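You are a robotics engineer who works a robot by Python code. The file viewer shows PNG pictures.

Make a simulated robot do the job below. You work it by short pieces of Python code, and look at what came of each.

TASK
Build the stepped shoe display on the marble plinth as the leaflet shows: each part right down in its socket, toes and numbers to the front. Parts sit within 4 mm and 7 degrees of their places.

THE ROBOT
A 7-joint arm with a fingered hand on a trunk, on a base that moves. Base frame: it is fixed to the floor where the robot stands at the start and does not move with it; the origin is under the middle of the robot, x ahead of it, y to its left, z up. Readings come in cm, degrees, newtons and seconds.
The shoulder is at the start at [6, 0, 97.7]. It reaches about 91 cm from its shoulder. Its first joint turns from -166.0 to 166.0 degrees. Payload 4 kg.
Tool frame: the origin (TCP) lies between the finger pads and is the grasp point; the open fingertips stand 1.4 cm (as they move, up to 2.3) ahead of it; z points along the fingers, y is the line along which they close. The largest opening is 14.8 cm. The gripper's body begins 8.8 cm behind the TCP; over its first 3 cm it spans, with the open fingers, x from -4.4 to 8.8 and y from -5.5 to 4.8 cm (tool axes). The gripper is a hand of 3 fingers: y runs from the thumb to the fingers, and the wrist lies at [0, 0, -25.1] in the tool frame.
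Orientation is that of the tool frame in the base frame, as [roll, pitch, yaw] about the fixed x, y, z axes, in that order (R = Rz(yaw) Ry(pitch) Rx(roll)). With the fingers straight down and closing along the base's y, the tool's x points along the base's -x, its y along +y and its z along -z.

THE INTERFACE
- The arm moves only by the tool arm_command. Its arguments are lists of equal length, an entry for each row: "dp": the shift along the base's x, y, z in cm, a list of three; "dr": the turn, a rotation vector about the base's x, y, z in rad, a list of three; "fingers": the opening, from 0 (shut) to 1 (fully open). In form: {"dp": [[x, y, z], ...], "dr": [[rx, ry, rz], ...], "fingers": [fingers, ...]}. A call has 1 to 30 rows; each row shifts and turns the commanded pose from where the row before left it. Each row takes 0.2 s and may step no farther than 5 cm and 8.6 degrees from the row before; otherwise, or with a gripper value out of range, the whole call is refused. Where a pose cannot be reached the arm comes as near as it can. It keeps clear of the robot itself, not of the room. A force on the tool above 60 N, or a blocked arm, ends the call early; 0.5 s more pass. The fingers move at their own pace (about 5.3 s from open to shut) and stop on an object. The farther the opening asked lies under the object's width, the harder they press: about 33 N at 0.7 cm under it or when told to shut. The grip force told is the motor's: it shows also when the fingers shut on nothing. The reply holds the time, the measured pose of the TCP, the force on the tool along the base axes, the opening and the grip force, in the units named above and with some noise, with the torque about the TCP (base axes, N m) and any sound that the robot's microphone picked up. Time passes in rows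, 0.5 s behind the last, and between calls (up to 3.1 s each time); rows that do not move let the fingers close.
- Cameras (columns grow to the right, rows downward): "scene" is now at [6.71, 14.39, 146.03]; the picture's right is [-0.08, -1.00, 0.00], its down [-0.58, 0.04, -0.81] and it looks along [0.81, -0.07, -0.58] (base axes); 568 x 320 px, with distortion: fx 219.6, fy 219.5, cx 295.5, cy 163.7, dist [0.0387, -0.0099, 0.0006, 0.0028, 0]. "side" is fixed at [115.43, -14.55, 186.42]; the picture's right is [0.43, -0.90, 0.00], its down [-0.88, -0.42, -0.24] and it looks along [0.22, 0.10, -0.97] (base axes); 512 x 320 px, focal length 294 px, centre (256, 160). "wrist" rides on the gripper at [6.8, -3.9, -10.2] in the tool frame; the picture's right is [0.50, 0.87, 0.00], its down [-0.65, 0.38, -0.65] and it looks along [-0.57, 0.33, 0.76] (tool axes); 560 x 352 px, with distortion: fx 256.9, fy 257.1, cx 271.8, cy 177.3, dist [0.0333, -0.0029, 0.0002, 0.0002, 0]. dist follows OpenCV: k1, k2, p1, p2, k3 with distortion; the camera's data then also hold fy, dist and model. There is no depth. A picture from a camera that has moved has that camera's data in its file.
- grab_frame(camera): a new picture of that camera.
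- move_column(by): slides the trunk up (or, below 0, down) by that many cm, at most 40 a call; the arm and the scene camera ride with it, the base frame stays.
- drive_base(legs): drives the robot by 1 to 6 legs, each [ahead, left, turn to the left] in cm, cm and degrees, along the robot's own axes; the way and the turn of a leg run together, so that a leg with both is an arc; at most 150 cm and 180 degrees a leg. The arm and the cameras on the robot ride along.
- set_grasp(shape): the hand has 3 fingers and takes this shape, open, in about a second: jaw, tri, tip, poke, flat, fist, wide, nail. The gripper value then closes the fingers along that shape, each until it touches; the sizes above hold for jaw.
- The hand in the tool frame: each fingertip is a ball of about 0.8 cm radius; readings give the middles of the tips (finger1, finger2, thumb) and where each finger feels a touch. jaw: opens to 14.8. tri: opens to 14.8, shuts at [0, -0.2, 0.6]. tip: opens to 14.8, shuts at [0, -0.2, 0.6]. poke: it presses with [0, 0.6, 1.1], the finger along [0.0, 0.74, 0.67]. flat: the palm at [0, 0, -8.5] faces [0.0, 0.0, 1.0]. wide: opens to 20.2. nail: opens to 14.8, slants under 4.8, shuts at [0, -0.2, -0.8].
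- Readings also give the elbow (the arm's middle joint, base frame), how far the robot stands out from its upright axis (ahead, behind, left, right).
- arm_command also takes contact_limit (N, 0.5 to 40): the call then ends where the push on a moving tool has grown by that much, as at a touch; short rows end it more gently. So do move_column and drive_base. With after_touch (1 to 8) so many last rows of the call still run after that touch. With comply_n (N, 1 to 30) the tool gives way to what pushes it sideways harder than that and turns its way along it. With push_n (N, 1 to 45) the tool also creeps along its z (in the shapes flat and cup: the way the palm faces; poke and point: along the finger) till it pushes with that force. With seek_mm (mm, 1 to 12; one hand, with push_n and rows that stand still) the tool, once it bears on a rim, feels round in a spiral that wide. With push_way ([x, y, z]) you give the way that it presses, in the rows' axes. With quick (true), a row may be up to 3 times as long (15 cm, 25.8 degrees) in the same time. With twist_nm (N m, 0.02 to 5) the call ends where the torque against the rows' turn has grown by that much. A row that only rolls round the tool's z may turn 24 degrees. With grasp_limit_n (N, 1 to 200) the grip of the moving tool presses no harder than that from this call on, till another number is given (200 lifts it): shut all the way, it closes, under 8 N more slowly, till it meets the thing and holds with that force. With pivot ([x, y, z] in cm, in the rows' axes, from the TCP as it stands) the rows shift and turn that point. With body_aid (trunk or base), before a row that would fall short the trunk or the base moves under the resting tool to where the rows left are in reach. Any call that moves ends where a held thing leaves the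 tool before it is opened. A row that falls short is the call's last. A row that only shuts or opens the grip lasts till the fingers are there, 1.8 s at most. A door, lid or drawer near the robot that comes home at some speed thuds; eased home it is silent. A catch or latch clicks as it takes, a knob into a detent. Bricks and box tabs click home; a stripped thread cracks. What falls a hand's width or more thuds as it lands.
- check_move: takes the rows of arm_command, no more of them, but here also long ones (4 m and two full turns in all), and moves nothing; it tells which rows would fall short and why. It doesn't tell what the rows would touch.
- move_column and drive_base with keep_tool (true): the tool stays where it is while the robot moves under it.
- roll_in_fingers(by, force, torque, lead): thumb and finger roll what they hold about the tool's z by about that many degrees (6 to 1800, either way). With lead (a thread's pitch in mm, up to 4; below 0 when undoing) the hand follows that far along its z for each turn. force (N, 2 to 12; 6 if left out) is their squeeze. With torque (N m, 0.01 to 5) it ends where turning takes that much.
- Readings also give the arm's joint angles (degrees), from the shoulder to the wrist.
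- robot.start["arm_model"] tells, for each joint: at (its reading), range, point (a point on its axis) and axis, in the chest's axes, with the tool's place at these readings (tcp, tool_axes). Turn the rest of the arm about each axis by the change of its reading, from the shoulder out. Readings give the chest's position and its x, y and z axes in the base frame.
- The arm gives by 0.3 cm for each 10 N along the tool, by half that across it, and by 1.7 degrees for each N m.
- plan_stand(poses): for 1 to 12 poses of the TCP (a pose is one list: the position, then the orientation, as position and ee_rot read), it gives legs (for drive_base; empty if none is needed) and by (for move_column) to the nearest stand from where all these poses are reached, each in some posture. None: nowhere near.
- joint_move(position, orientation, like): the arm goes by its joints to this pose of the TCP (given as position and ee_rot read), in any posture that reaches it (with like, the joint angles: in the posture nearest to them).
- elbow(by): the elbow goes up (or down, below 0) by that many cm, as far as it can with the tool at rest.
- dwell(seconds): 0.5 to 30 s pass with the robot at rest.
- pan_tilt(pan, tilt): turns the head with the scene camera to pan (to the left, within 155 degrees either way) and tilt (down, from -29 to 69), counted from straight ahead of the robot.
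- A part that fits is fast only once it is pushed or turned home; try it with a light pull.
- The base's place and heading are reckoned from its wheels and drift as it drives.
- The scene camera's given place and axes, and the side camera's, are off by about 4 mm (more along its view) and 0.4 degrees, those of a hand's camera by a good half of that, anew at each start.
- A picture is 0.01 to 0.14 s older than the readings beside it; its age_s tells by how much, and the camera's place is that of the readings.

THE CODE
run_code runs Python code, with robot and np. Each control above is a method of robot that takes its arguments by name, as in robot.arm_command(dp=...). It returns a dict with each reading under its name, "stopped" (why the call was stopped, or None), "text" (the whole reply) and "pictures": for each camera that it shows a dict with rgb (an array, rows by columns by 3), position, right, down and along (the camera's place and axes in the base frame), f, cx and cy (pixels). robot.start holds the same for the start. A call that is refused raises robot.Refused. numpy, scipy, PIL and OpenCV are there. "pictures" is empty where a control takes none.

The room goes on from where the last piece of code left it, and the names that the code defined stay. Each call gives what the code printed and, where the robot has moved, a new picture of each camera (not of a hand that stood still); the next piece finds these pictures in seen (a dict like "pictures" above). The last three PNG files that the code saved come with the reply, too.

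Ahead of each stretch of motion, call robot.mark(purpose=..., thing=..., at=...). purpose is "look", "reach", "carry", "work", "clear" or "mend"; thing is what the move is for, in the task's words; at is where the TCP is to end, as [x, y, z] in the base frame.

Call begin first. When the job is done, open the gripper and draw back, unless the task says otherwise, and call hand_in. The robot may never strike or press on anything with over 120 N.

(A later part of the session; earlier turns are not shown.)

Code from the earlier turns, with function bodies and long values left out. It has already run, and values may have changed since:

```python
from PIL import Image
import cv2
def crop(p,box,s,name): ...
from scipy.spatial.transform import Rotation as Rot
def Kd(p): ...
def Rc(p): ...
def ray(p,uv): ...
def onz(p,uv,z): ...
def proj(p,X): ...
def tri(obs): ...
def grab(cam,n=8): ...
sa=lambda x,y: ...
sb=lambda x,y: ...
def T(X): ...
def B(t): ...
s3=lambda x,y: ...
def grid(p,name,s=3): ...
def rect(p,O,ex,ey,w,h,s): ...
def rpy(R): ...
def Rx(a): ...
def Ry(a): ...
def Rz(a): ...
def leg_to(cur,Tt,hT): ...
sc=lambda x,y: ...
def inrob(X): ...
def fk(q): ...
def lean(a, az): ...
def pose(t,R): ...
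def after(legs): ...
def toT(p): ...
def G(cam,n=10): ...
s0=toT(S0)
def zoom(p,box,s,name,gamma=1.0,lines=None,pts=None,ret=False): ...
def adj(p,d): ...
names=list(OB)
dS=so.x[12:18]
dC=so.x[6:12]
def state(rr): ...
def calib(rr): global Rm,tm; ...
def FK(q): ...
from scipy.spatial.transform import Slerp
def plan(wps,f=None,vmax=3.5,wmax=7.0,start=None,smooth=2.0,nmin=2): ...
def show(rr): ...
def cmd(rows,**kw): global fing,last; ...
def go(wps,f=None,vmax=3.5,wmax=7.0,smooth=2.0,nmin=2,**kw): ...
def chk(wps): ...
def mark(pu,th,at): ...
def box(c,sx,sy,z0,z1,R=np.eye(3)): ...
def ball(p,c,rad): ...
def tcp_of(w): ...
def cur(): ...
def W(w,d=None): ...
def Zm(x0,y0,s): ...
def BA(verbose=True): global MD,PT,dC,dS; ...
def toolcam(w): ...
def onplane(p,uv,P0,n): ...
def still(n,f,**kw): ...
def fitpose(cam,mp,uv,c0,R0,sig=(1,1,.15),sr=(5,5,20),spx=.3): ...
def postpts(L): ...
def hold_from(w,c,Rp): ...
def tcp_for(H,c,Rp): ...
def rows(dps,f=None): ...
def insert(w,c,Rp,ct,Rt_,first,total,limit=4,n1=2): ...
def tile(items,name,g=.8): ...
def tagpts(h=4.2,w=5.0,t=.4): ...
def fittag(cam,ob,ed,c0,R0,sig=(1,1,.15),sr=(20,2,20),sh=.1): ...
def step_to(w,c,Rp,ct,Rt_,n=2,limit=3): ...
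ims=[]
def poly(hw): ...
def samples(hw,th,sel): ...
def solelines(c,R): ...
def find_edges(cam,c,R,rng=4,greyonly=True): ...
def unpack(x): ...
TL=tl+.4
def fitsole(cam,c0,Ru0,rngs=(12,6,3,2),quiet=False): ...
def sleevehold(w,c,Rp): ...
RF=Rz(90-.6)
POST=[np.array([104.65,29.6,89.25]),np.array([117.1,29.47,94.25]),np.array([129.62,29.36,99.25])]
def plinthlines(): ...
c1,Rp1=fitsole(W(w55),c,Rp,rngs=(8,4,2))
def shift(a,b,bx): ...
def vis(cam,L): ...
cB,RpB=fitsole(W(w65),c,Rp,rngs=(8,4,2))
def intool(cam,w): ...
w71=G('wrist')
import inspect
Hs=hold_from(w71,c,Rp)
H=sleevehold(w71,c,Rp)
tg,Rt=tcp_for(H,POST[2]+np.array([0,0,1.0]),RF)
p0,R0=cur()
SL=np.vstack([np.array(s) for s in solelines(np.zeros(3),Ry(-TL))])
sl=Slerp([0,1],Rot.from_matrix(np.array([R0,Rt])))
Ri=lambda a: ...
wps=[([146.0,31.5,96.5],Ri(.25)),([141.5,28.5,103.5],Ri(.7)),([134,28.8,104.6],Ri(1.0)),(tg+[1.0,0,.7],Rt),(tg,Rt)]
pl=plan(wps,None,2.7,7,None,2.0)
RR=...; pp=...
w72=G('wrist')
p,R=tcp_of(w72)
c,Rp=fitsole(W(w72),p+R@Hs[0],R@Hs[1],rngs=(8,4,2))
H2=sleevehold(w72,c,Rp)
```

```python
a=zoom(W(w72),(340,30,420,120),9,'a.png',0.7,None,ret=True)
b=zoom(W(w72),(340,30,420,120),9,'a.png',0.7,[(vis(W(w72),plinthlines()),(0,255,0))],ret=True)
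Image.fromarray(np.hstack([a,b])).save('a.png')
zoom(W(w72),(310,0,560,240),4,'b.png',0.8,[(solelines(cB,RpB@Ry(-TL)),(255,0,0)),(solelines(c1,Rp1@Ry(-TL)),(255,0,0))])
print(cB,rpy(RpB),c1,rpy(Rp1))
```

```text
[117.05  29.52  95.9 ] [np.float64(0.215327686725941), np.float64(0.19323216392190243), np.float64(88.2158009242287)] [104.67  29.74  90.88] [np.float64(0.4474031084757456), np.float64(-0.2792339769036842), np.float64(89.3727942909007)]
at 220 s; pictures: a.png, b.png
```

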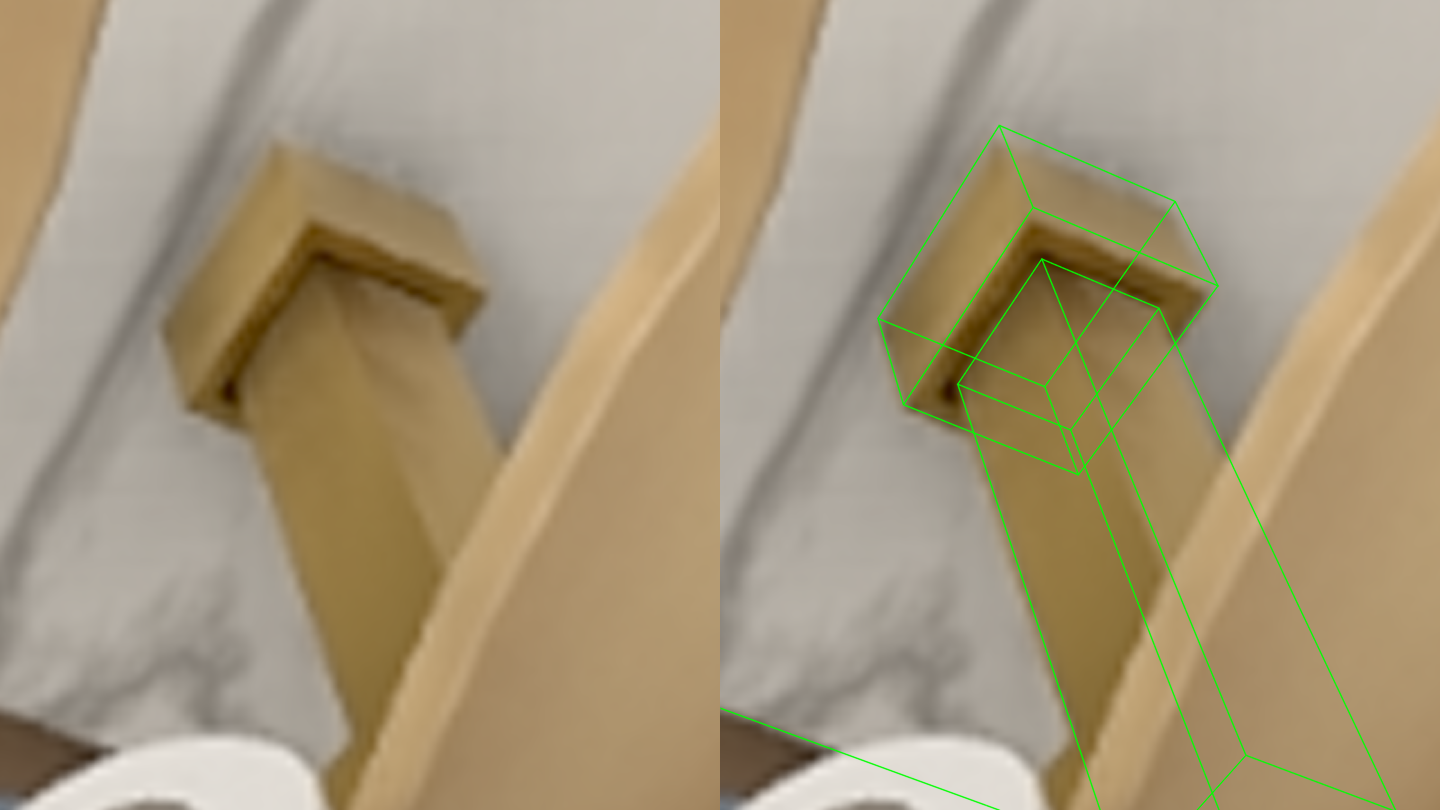

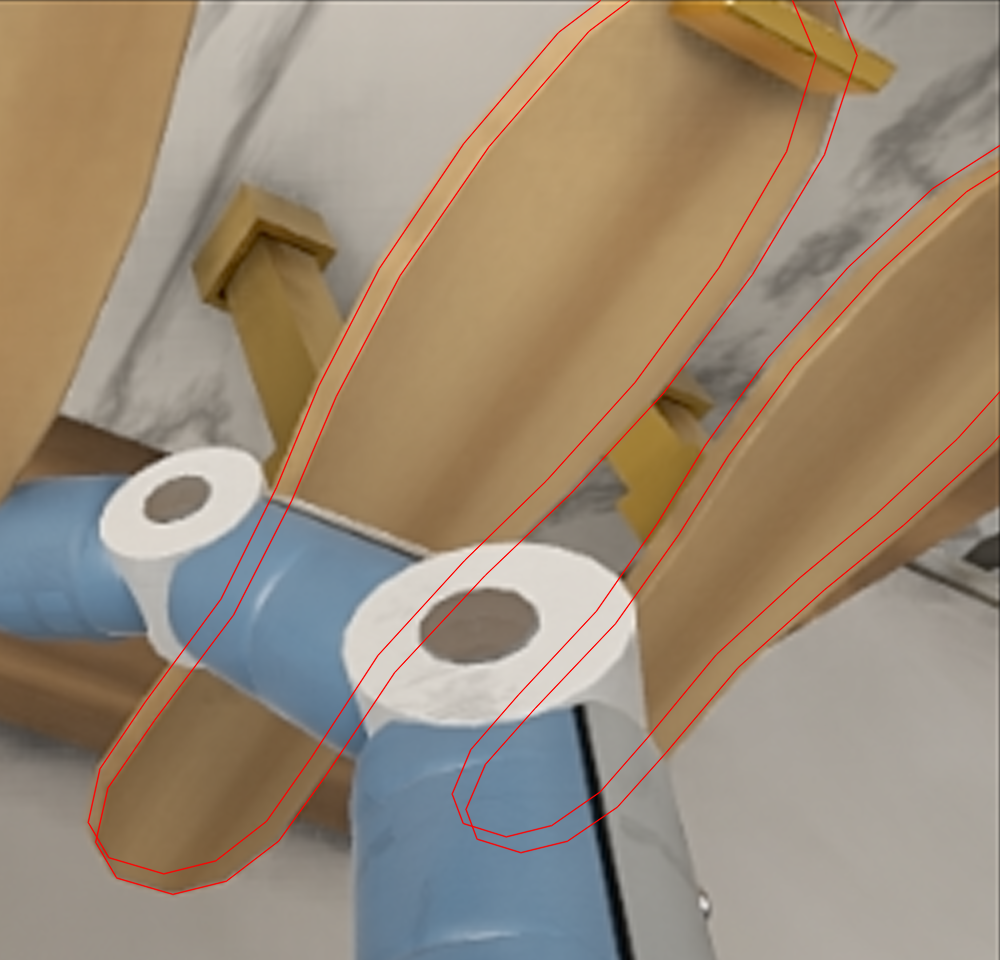

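```python
cmd(rows([[-0.02,0.10,-.35],[0,0,-.3]]+[[0,0,-.28]]*11),contact_limit=4)
w73=G('wrist');p,R=tcp_of(w73);print(p,rpy(R))
c,Rp=fitsole(W(w73),p+R@Hs[0],R@Hs[1],rngs=(8,4,2))
print('pred',p+R@Hs[0],rpy(R@Hs[1]))
zoom(W(w73),(0,0,560,352),2,'a.png',0.8,[(solelines(c,Rp@Ry(-TL)),(255,0,0)),(vis(W(w73),plinthlines()),(0,255,0))])
```

```text
t 222.7 stopped stopped in row 13: the force on the tool changed by as much as was asked; the commanded pose now lies on the row's line, as far along as the tool got | TCP [127.44  29.06 100.56] z [  2.74  15.58 -98.74] x [-18.16 -97.06 -15.82] | F [-0.04  0.19 -0.2 ] Tq [ 0.04 -0.04 -0.02] gap 5.49 grip 13.0
   q [-6.3, 42.3, 14.3, 76.9, -16.4, 54.2, -56.5] elbow [136.32  -3.49 137.3 ] tips [[2.07, 0.86, 0.05], [-0.23, 0.8, 0.53], [0.1, -5.27, 0.59]] base [127.76, -65.2, 74.8] chest [127.58, -65.03, 114.78]
   >> touch: [[2.02, 0.31, 0.11], [-0.2, 0.3, 0.52], [0.27, -4.77, 0.63]]
   >> joints allow a turn about the tool's z of: [270.0, -130.0]
   >> stopped in row 13: the force on the tool changed by as much as was asked; the commanded pose now lies on the row's line, as far along as the tool got
[127.37  28.99 100.56] [np.float64(179.94233462288202), np.float64(9.060144708561879), np.float64(-100.59049427714325)]
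sole [129.52  29.41 100.98] rpy [ 0.09  0.46 89.55] sleeve [129.51  29.35  97.33] n 73 med 0.11 sd [0.01 0.04 0.01 0.16 0.55 0.18]
pred [129.48  29.41 100.89] [np.float64(1.0361905328289278), np.float64(0.42435437199183795), np.float64(89.52972767559675)]
at 223 s; pictures: scene, wrist, side, a.png
```

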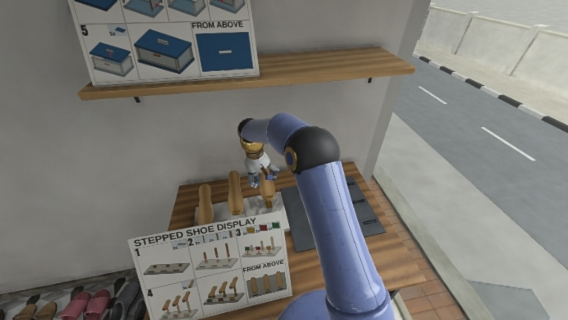

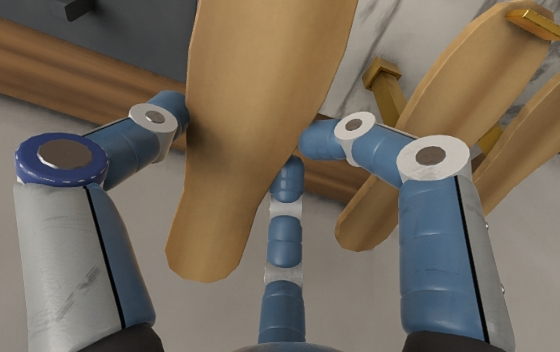

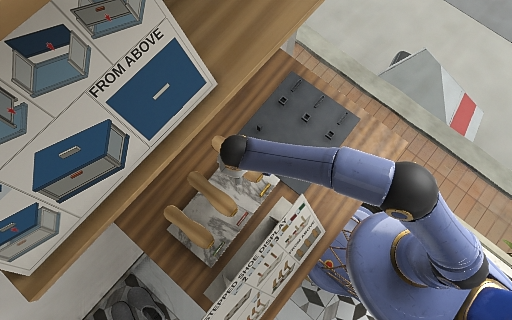

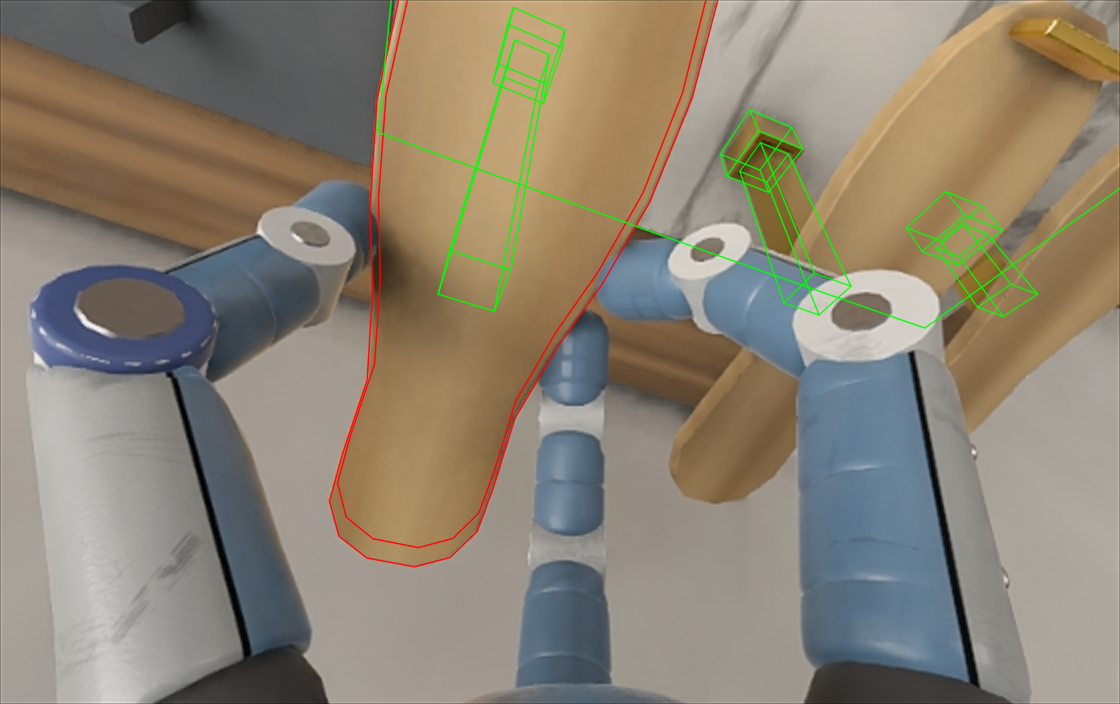

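```python
mark("clear","third shoe sole",p)
still(1,9.8/14.8)
w74=G('wrist');p,R=tcp_of(w74);print(p,rpy(R))
cC,RpC=fitsole(W(w74),c,Rp,rngs=(8,4,2))
cB2,RpB2=fitsole(W(w74),cB,RpB,rngs=(4,2))
zoom(W(w74),(0,0,560,352),2,'a.png',0.8,[(solelines(cC,RpC@Ry(-TL)),(255,0,0)),(vis(W(w74),plinthlines()),(0,255,0))])
```

```text
t 224.6 stopped None | TCP [127.39  28.93 100.57] z [  2.74  15.58 -98.74] x [-18.16 -97.06 -15.82] | F [-0.42  0.93  0.6 ] Tq [-0.05 -0.03 -0.05] gap 10.16 grip 0.1
   q [-6.3, 42.2, 14.3, 77.2, -16.4, 54.1, -56.4] elbow [136.53  -3.31 137.32] tips [[4.94, 2.77, 0.65], [-4.92, 2.83, 0.65], [0.01, -6.24, 0.68]] base [127.76, -65.2, 74.8] chest [127.58, -65.03, 114.78]
   >> mean force: [-0.02, 0.08, 0.0]
   >> joints allow a turn about the tool's z of: [270.0, -130.0]
[127.42  28.98 100.54] [np.float64(179.88718273580778), np.float64(9.124768138002668), np.float64(-100.67876183187813)]
sole [129.65  29.5  100.99] rpy [-0.02  0.38 87.91] sleeve [129.65  29.45  97.34] n 74 med 0.09 sd [0.01 0.04 0.01 0.16 0.54 0.18]
sole [117.04  29.59  95.9 ] rpy [ 1.46 -0.25 88.25] sleeve [116.95  29.58  92.25] n 52 med 0.06 sd [0.03 0.05 0.05 0.51 0.51 0.37]
at 225 s; pictures: scene, wrist, side, a.png
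```

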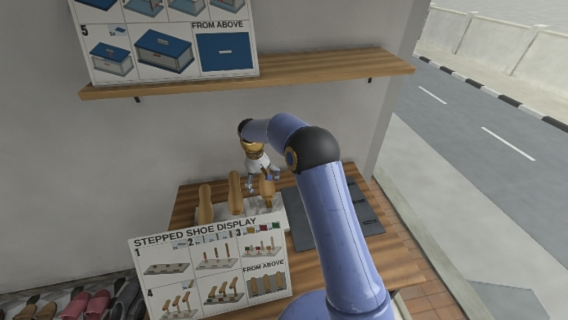

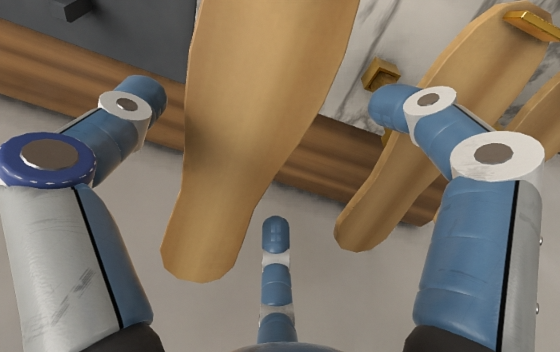

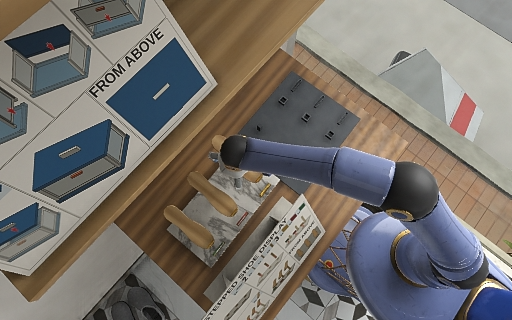

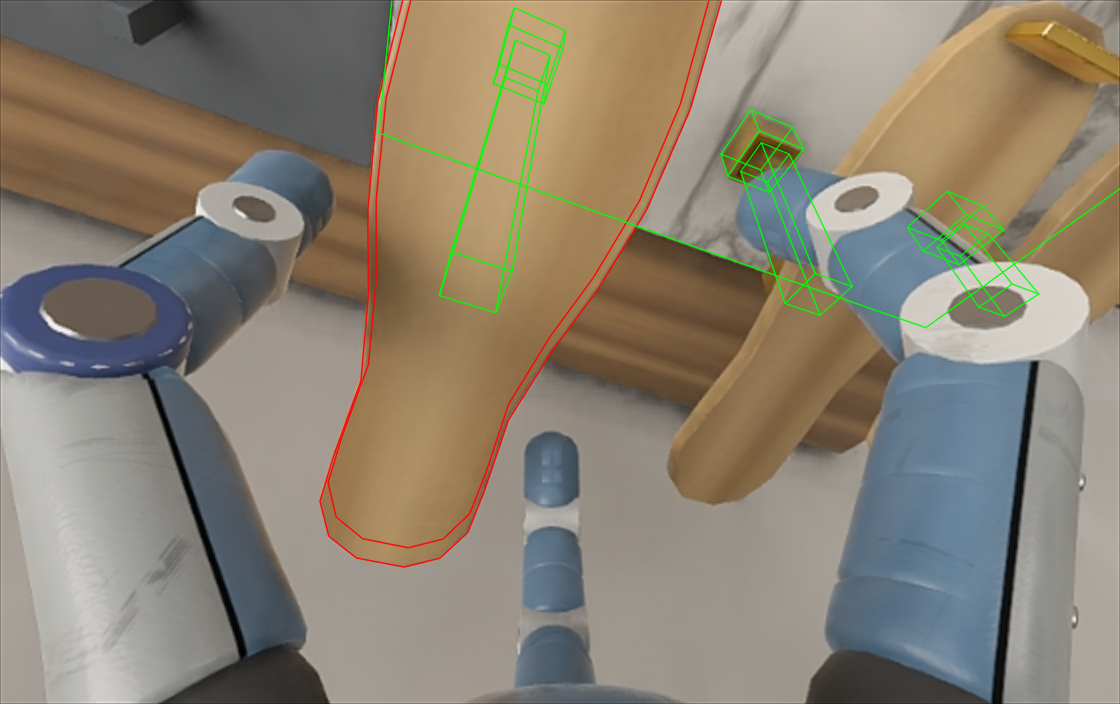

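```python
p,R=cur()
end=np.array([139.,16.5,113.])
wps=[(p-5.0*R[:,2],R),(p-5*R[:,2]+[0.5,-3,2.5],R),(end,R)]
pl=plan(wps,None,3.2,7,None,1.5)
t=robot.check_move(**pl)['text'];print(t)
if 'every row is in reach' in t:
    mark("clear","shoe display",end)
    cmd(pl)
    w75=G('wrist');sF=G('side');cF=G('scene')
    L=[(solelines(a,b@Ry(-TL)),(255,0,0)) for a,b in ((c1,Rp1),(cB,RpB),(cC,RpC))]
    zoom(W(w75),(0,0,560,352),2.5,'a.png',0.8,None)
    zoom(W(w75),(0,0,560,352),2.5,'b.png',0.8,L+[(vis(W(w75),plinthlines()),(0,255,0))])
    a=zoom(adj(sF,dS),(150,115,310,275),5,'c.png',0.8,None,ret=True)
    b=zoom(adj(sF,dS),(150,115,310,275),5,'c.png',0.8,L+[(plinthlines(),(0,255,0))],ret=True)
    Image.fromarray(np.hstack([a,b])).save('c.png')
```

```text
every row is in reach
fingertips at the last pose, as now bent (base frame): [[134.8, -18.4, 111.7], [138.7, -9.5, 113.3], [145.1, -17.6, 112.5]]
t 227.0 stopped None | TCP [139.    16.41 113.02] z [  2.57  15.61 -98.74] x [-18.16 -97.06 -15.82] | F [-0.16  0.27  0.6 ] Tq [-0.02  0.03 -0.01] gap 9.89 grip 0.0
   q [10.4, 11.2, 15.5, 102.2, -5.8, 58.0, -74.2] elbow [140.57 -18.31 147.32] tips [[4.94, 2.77, 0.65], [-4.92, 2.83, 0.65], [-0.01, -5.68, 0.64]] base [127.76, -65.2, 74.8] chest [127.59, -65.05, 114.78]
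   >> joints allow a turn about the tool's z of: [250.0, -100.0]
at 227 s; pictures: scene, wrist, side, a.png, b.png, c.png
```

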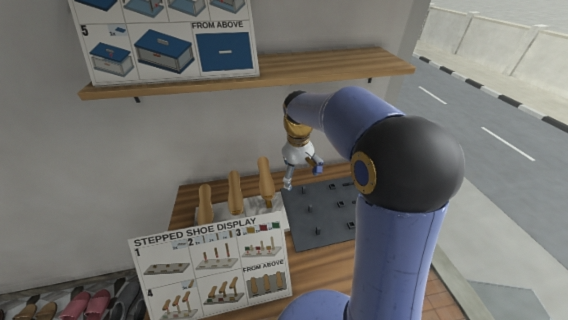

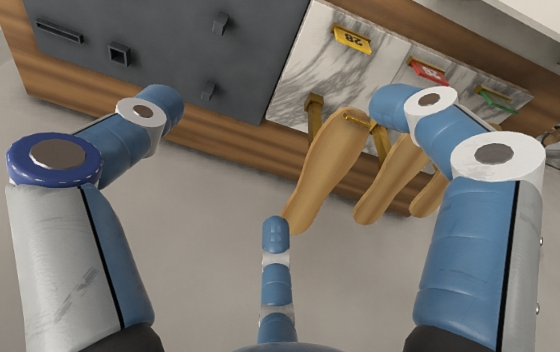

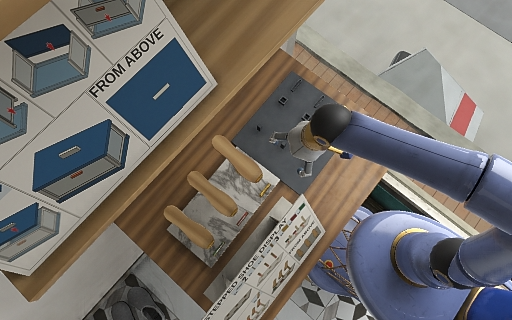

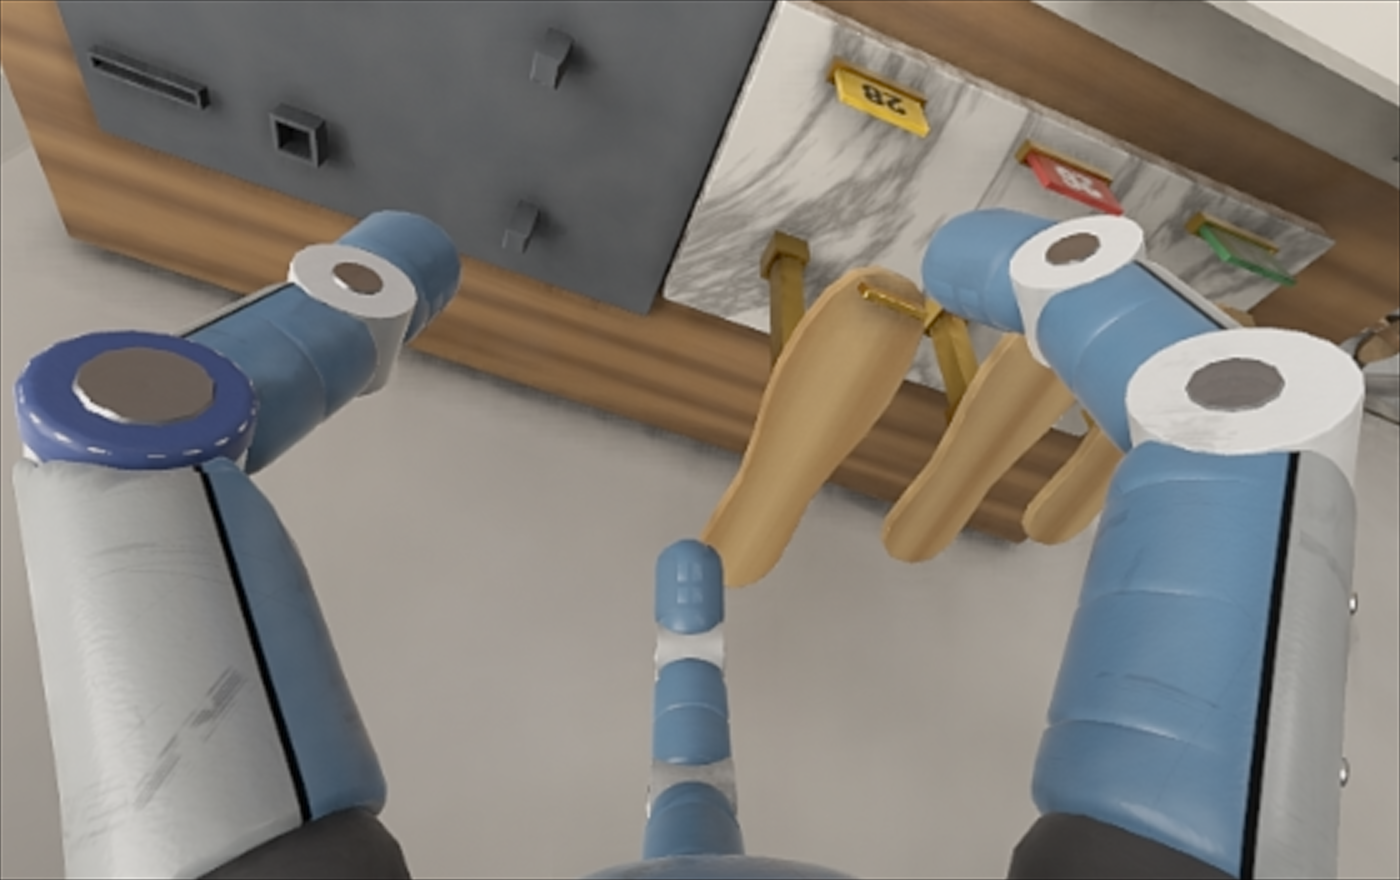

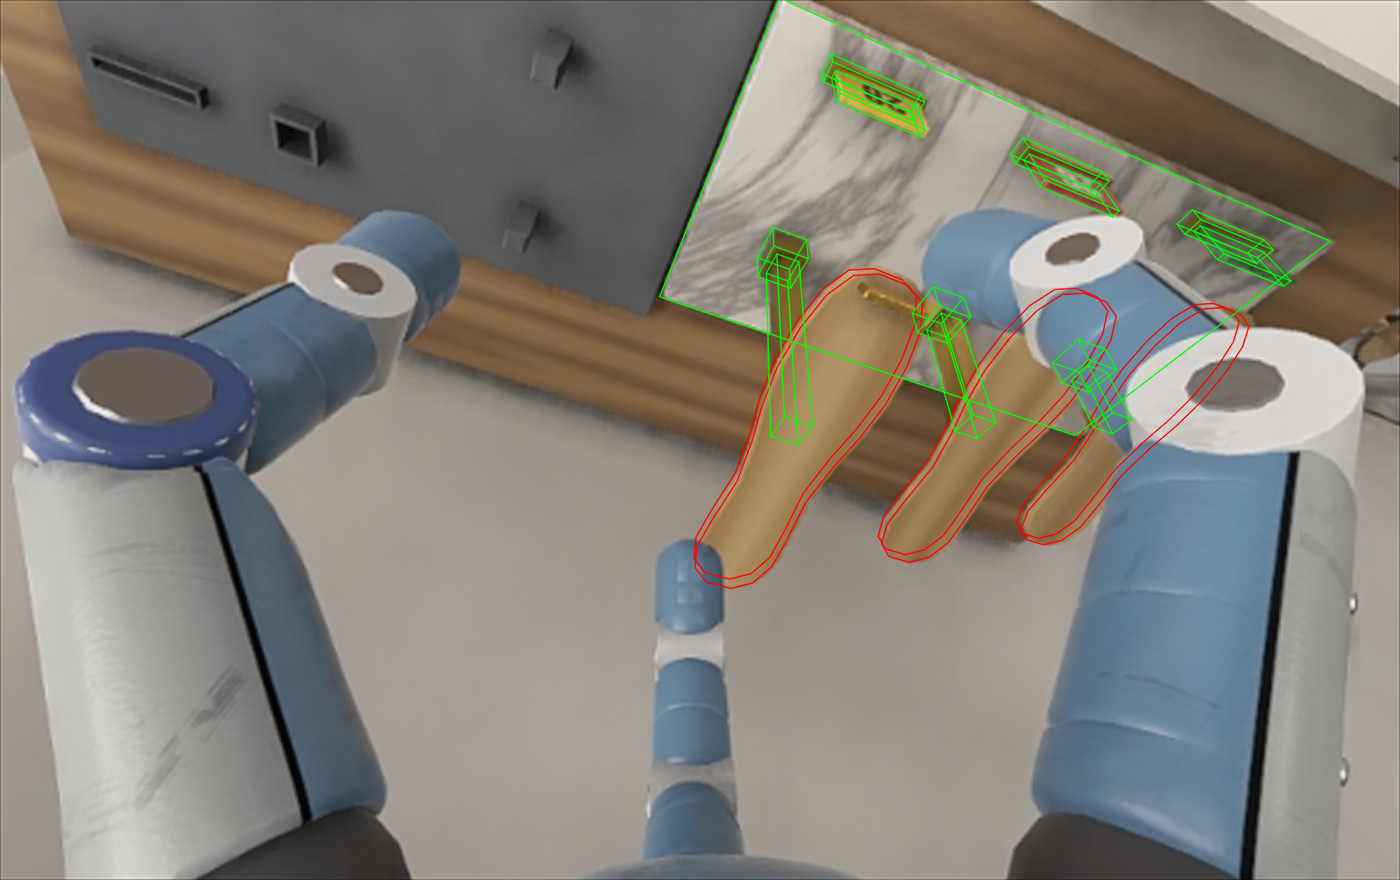

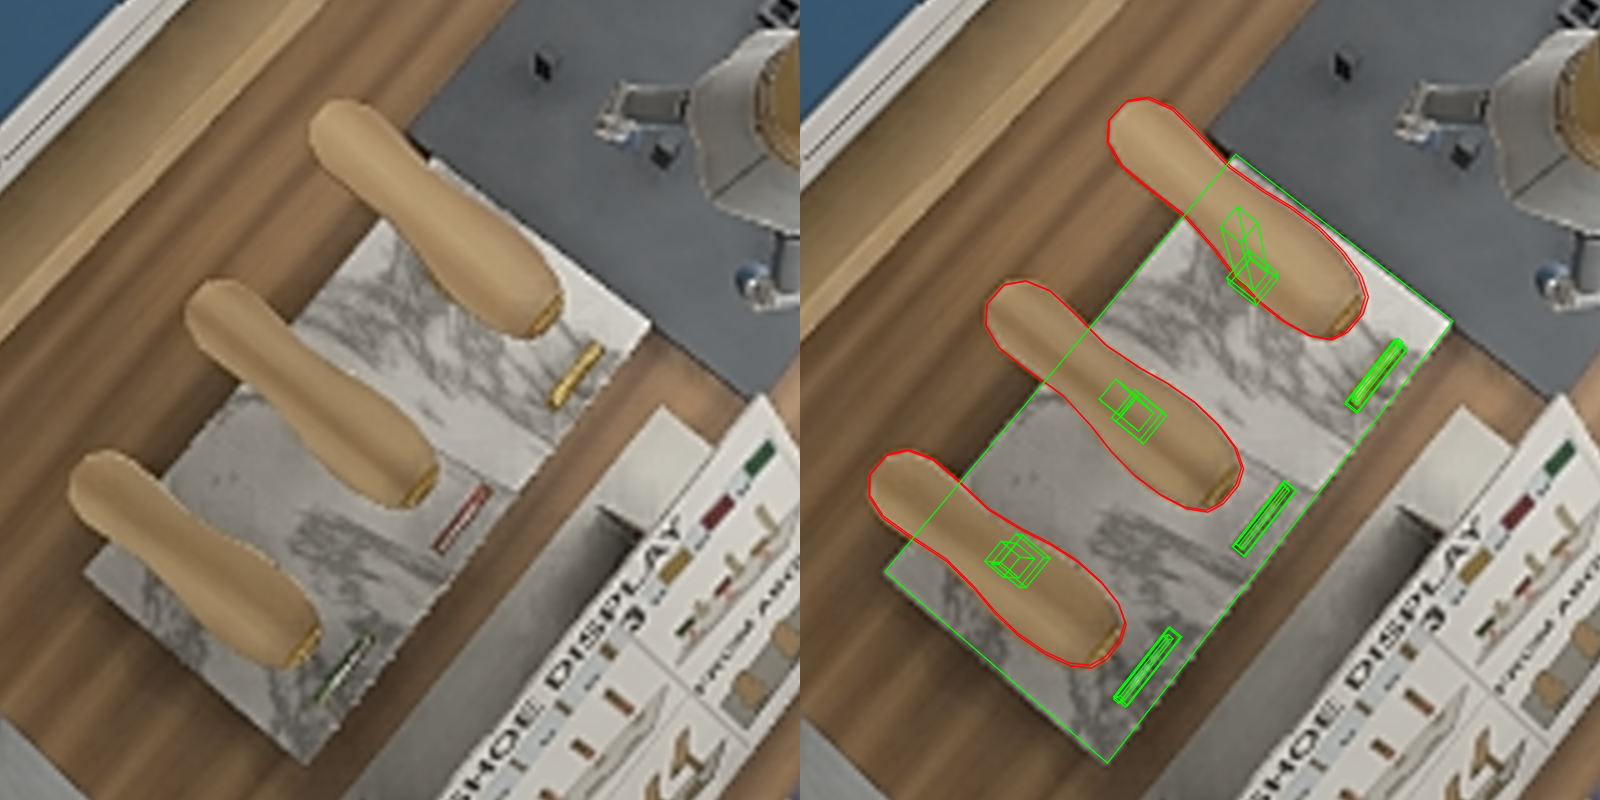

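```python
a=zoom(W(w75),(320,10,540,130),6,'a.png',0.8,None,ret=True)
Image.fromarray(a[::-1,::-1]).save('a.png')
zoom(cF,(120,145,305,320),7,'b.png',0.8)
a=zoom(s0,(150,55,370,305),3.5,'c.png',0.8,None,ret=True);b=zoom(sF,(150,55,370,305),3.5,'c.png',0.8,None,ret=True)
Image.fromarray(np.hstack([a,b])).save('c.png')
for nm,box in (('plinth',(245,185,262,215)),('plinth2',(205,212,235,235)),('leaflet',(250,230,300,280))):
    try: print(nm,shift(s0,sF,box))
    except Exception as e: print(nm,e)
for a,b in ((c1,Rp1),(cB,RpB),(cC,RpC)): 
    try: fitsole(adj(sF,dS),a,b,rngs=(3,2))
    except Exception as e: print(e)
fitsole(W(w75),cC,RpC,rngs=(4,2))
```

```text
plinth (array([-0.02,  0.02,  0.  ]), 0.953)
plinth2 (array([-0.05, -0.1 ,  0.  ]), 0.728)
leaflet (array([-0.  ,  0.01,  0.  ]), 0.986)
sole [104.54  29.72  90.75] rpy [ 2.25 -3.6  88.28] sleeve [104.41  29.92  87.11] n 76 med 0.1 sd [0.08 0.19 0.55 3.87 3.58 1.4 ]
sole [117.03  29.65  95.81] rpy [ 0.31 -0.8  87.75] sleeve [117.01  29.67  92.16] n 67 med 0.09 sd [0.03 0.17 0.54 3.64 3.04 1.02]
sole [129.01  29.03 106.15] rpy [ 1.35  2.31 87.78] sleeve [128.92  28.86 102.5 ] n 60 med 0.34 sd [0.14 0.28 0.82 4.43 4.09 1.55]
sole [129.49  29.42 100.93] rpy [ 1.14  0.25 88.38] sleeve [129.41  29.38  97.28] n 52 med 0.09 sd [0.11 0.15 0.23 1.32 1.84 0.7 ]
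at 227 s; pictures: a.png, b.png, c.png
```

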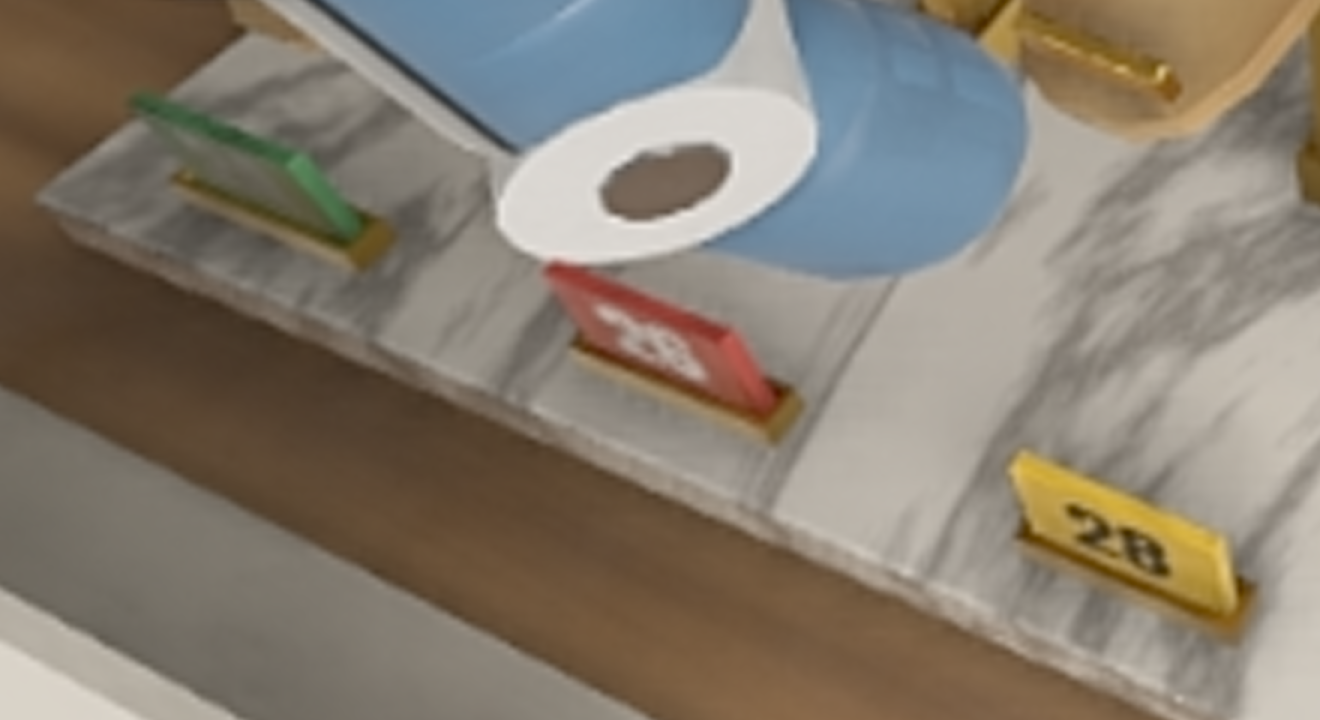

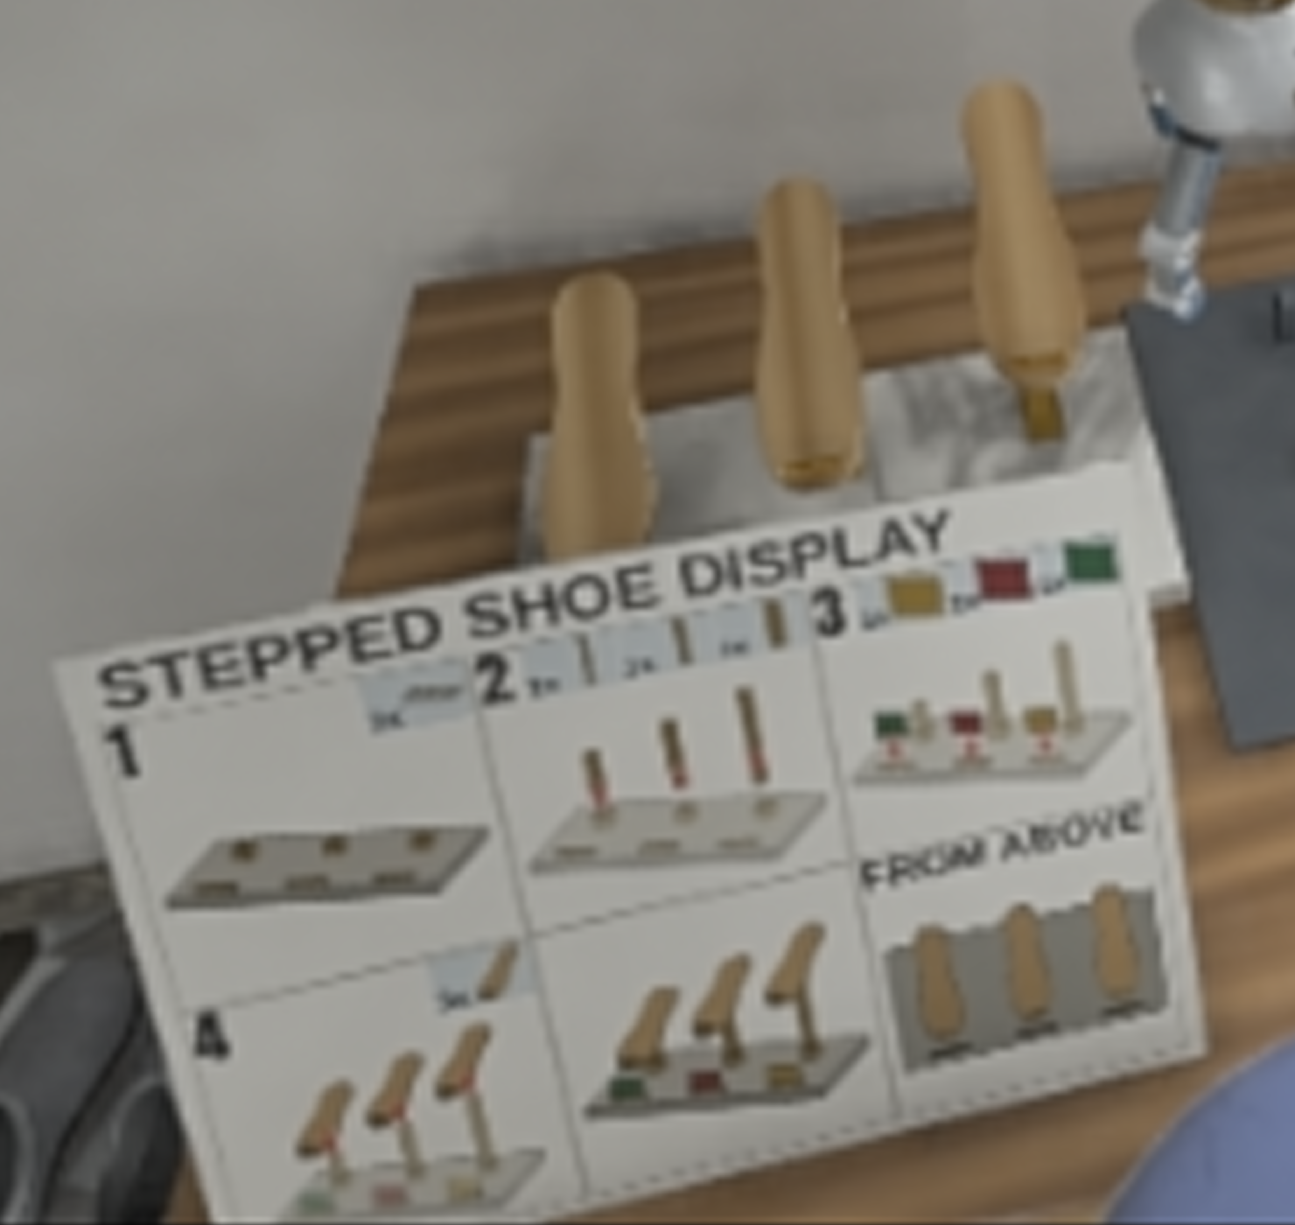

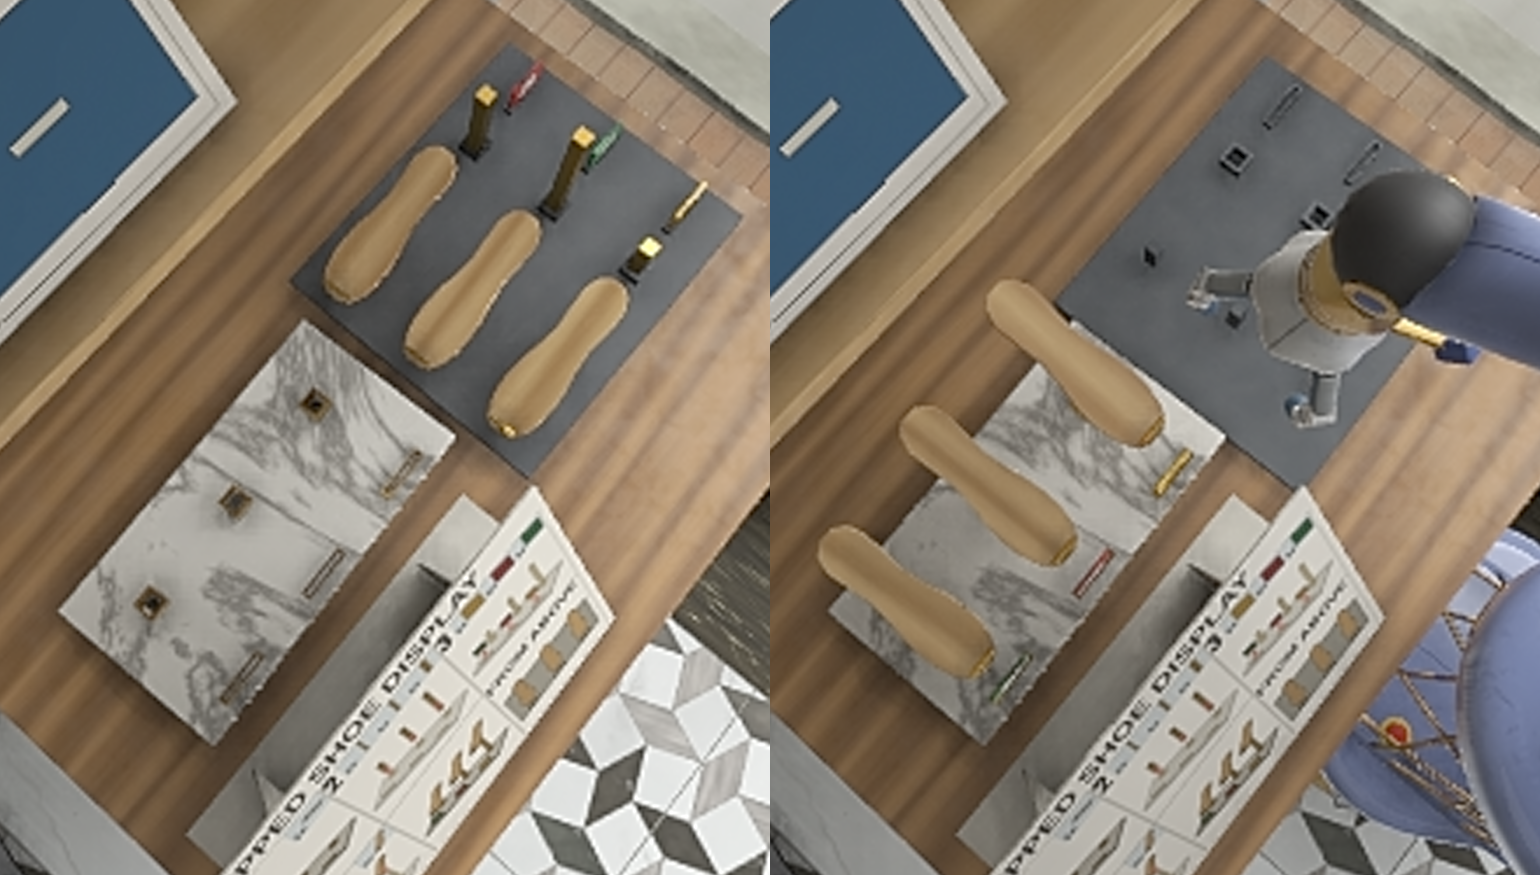

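```python
import re
PL=plinthlines()
names=sorted([k for k,v in list(globals().items()) if re.fullmatch(r'w\d+',k) and isinstance(v,dict) and 'rgbf' in v],key=lambda s:int(s[1:]))
gt=np.array([104.55,18.9,84.6])
ims=[]
for k in names:
    cam=W(globals()[k]);d=gt-cam['position']
    if d@cam['along']<=0.4*np.linalg.norm(d) or d[1]<=0: continue
    q=proj(cam,gt)[0]
    if not(0<q[0]<560 and -5<q[1]<352): continue
    r=max(20,int(257*4/(d@cam['along'])))
    im=zoom(cam,(int(q[0])-r,int(q[1])-r,int(q[0])+r,int(q[1])+r),130/r,'x.png',0.8,None,ret=True)
    im=cv2.resize(im[::-1,::-1].copy(),(260,260));cv2.putText(im,k,(4,20),0,.7,(255,255,0),2);ims.append(im);print(k,cam['position'])
ims=ims[-20:]
while len(ims)%5: ims.append(np.zeros((260,260,3),np.uint8))
Image.fromarray(np.vstack([np.hstack(ims[i:i+5]) for i in range(0,len(ims),5)])).save('a.png')
zoom(adj(cF,dC),(185,145,295,230),10,'b.png',0.8,L)
fitsole(adj(cF,dC),cC,RpC,rngs=(2,2))
s=adj(sF,dS)
f=lambda x,y:(150+(x+.5)/3.5-.5,55+(y+.5)/3.5-.5)
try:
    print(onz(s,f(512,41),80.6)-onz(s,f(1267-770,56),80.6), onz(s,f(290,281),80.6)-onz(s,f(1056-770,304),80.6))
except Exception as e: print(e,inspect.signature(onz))
```

```text
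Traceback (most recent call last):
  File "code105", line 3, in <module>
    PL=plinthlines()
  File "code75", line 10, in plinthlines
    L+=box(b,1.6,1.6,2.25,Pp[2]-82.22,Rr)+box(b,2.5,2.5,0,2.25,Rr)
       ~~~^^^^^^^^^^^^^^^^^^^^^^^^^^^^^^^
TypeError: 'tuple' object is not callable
at 227 s; pictures: none, as the robot has not moved
```

```python
import re
names=sorted([k for k,v in list(globals().items()) if re.fullmatch(r'w\d+',k) and isinstance(v,dict) and 'rgbf' in v],key=lambda s:int(s[1:]))
gt=np.array([104.55,18.9,84.6])
ims=[]
for k in names:
    cam=W(globals()[k]);d=gt-cam['position']
    if d@cam['along']<=0.4*np.linalg.norm(d) or d[1]<=0: continue
    q=proj(cam,gt)[0]
    if not(0<q[0]<560 and -5<q[1]<352): continue
    r=max(20,int(257*4/(d@cam['along'])))
    im=zoom(cam,(int(q[0])-r,int(q[1])-r,int(q[0])+r,int(q[1])+r),130/r,'x.png',0.8,None,ret=True)
    im=cv2.resize(im[::-1,::-1].copy(),(260,260));cv2.putText(im,k,(4,20),0,.7,(255,255,0),2);ims.append(im);print(k,cam['position'])
ims=ims[-20:]
while len(ims)%5: ims.append(np.zeros((260,260,3),np.uint8))
if ims: Image.fromarray(np.vstack([np.hstack(ims[i:i+5]) for i in range(0,len(ims),5)])).save('a.png')
zoom(adj(cF,dC),(185,145,295,230),10,'b.png',0.8,L)
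fitsole(adj(cF,dC),cC,RpC,rngs=(2,2))
s=adj(sF,dS)
f=lambda x,y:(150+(x+.5)/3.5-.5,55+(y+.5)/3.5-.5)
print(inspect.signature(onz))
try:
    print(onz(s,f(512,41),80.6)-onz(s,f(1267-770,56),80.6), onz(s,f(290,281),80.6)-onz(s,f(1056-770,304),80.6))
except Exception as e:
    print(onz(s,*f(512,41),80.6)-onz(s,*f(1267-770,56),80.6), onz(s,*f(290,281),80.6)-onz(s,*f(1056-770,304),80.6))
```

```text
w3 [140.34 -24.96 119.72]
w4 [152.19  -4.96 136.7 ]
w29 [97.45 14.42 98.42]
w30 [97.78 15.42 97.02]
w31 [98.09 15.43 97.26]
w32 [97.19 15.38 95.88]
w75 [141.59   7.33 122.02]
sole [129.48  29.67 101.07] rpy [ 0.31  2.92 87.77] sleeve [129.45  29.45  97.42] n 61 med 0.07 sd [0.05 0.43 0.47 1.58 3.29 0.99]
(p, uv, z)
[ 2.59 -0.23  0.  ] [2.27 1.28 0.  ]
at 227 s; pictures: a.png, b.png
```

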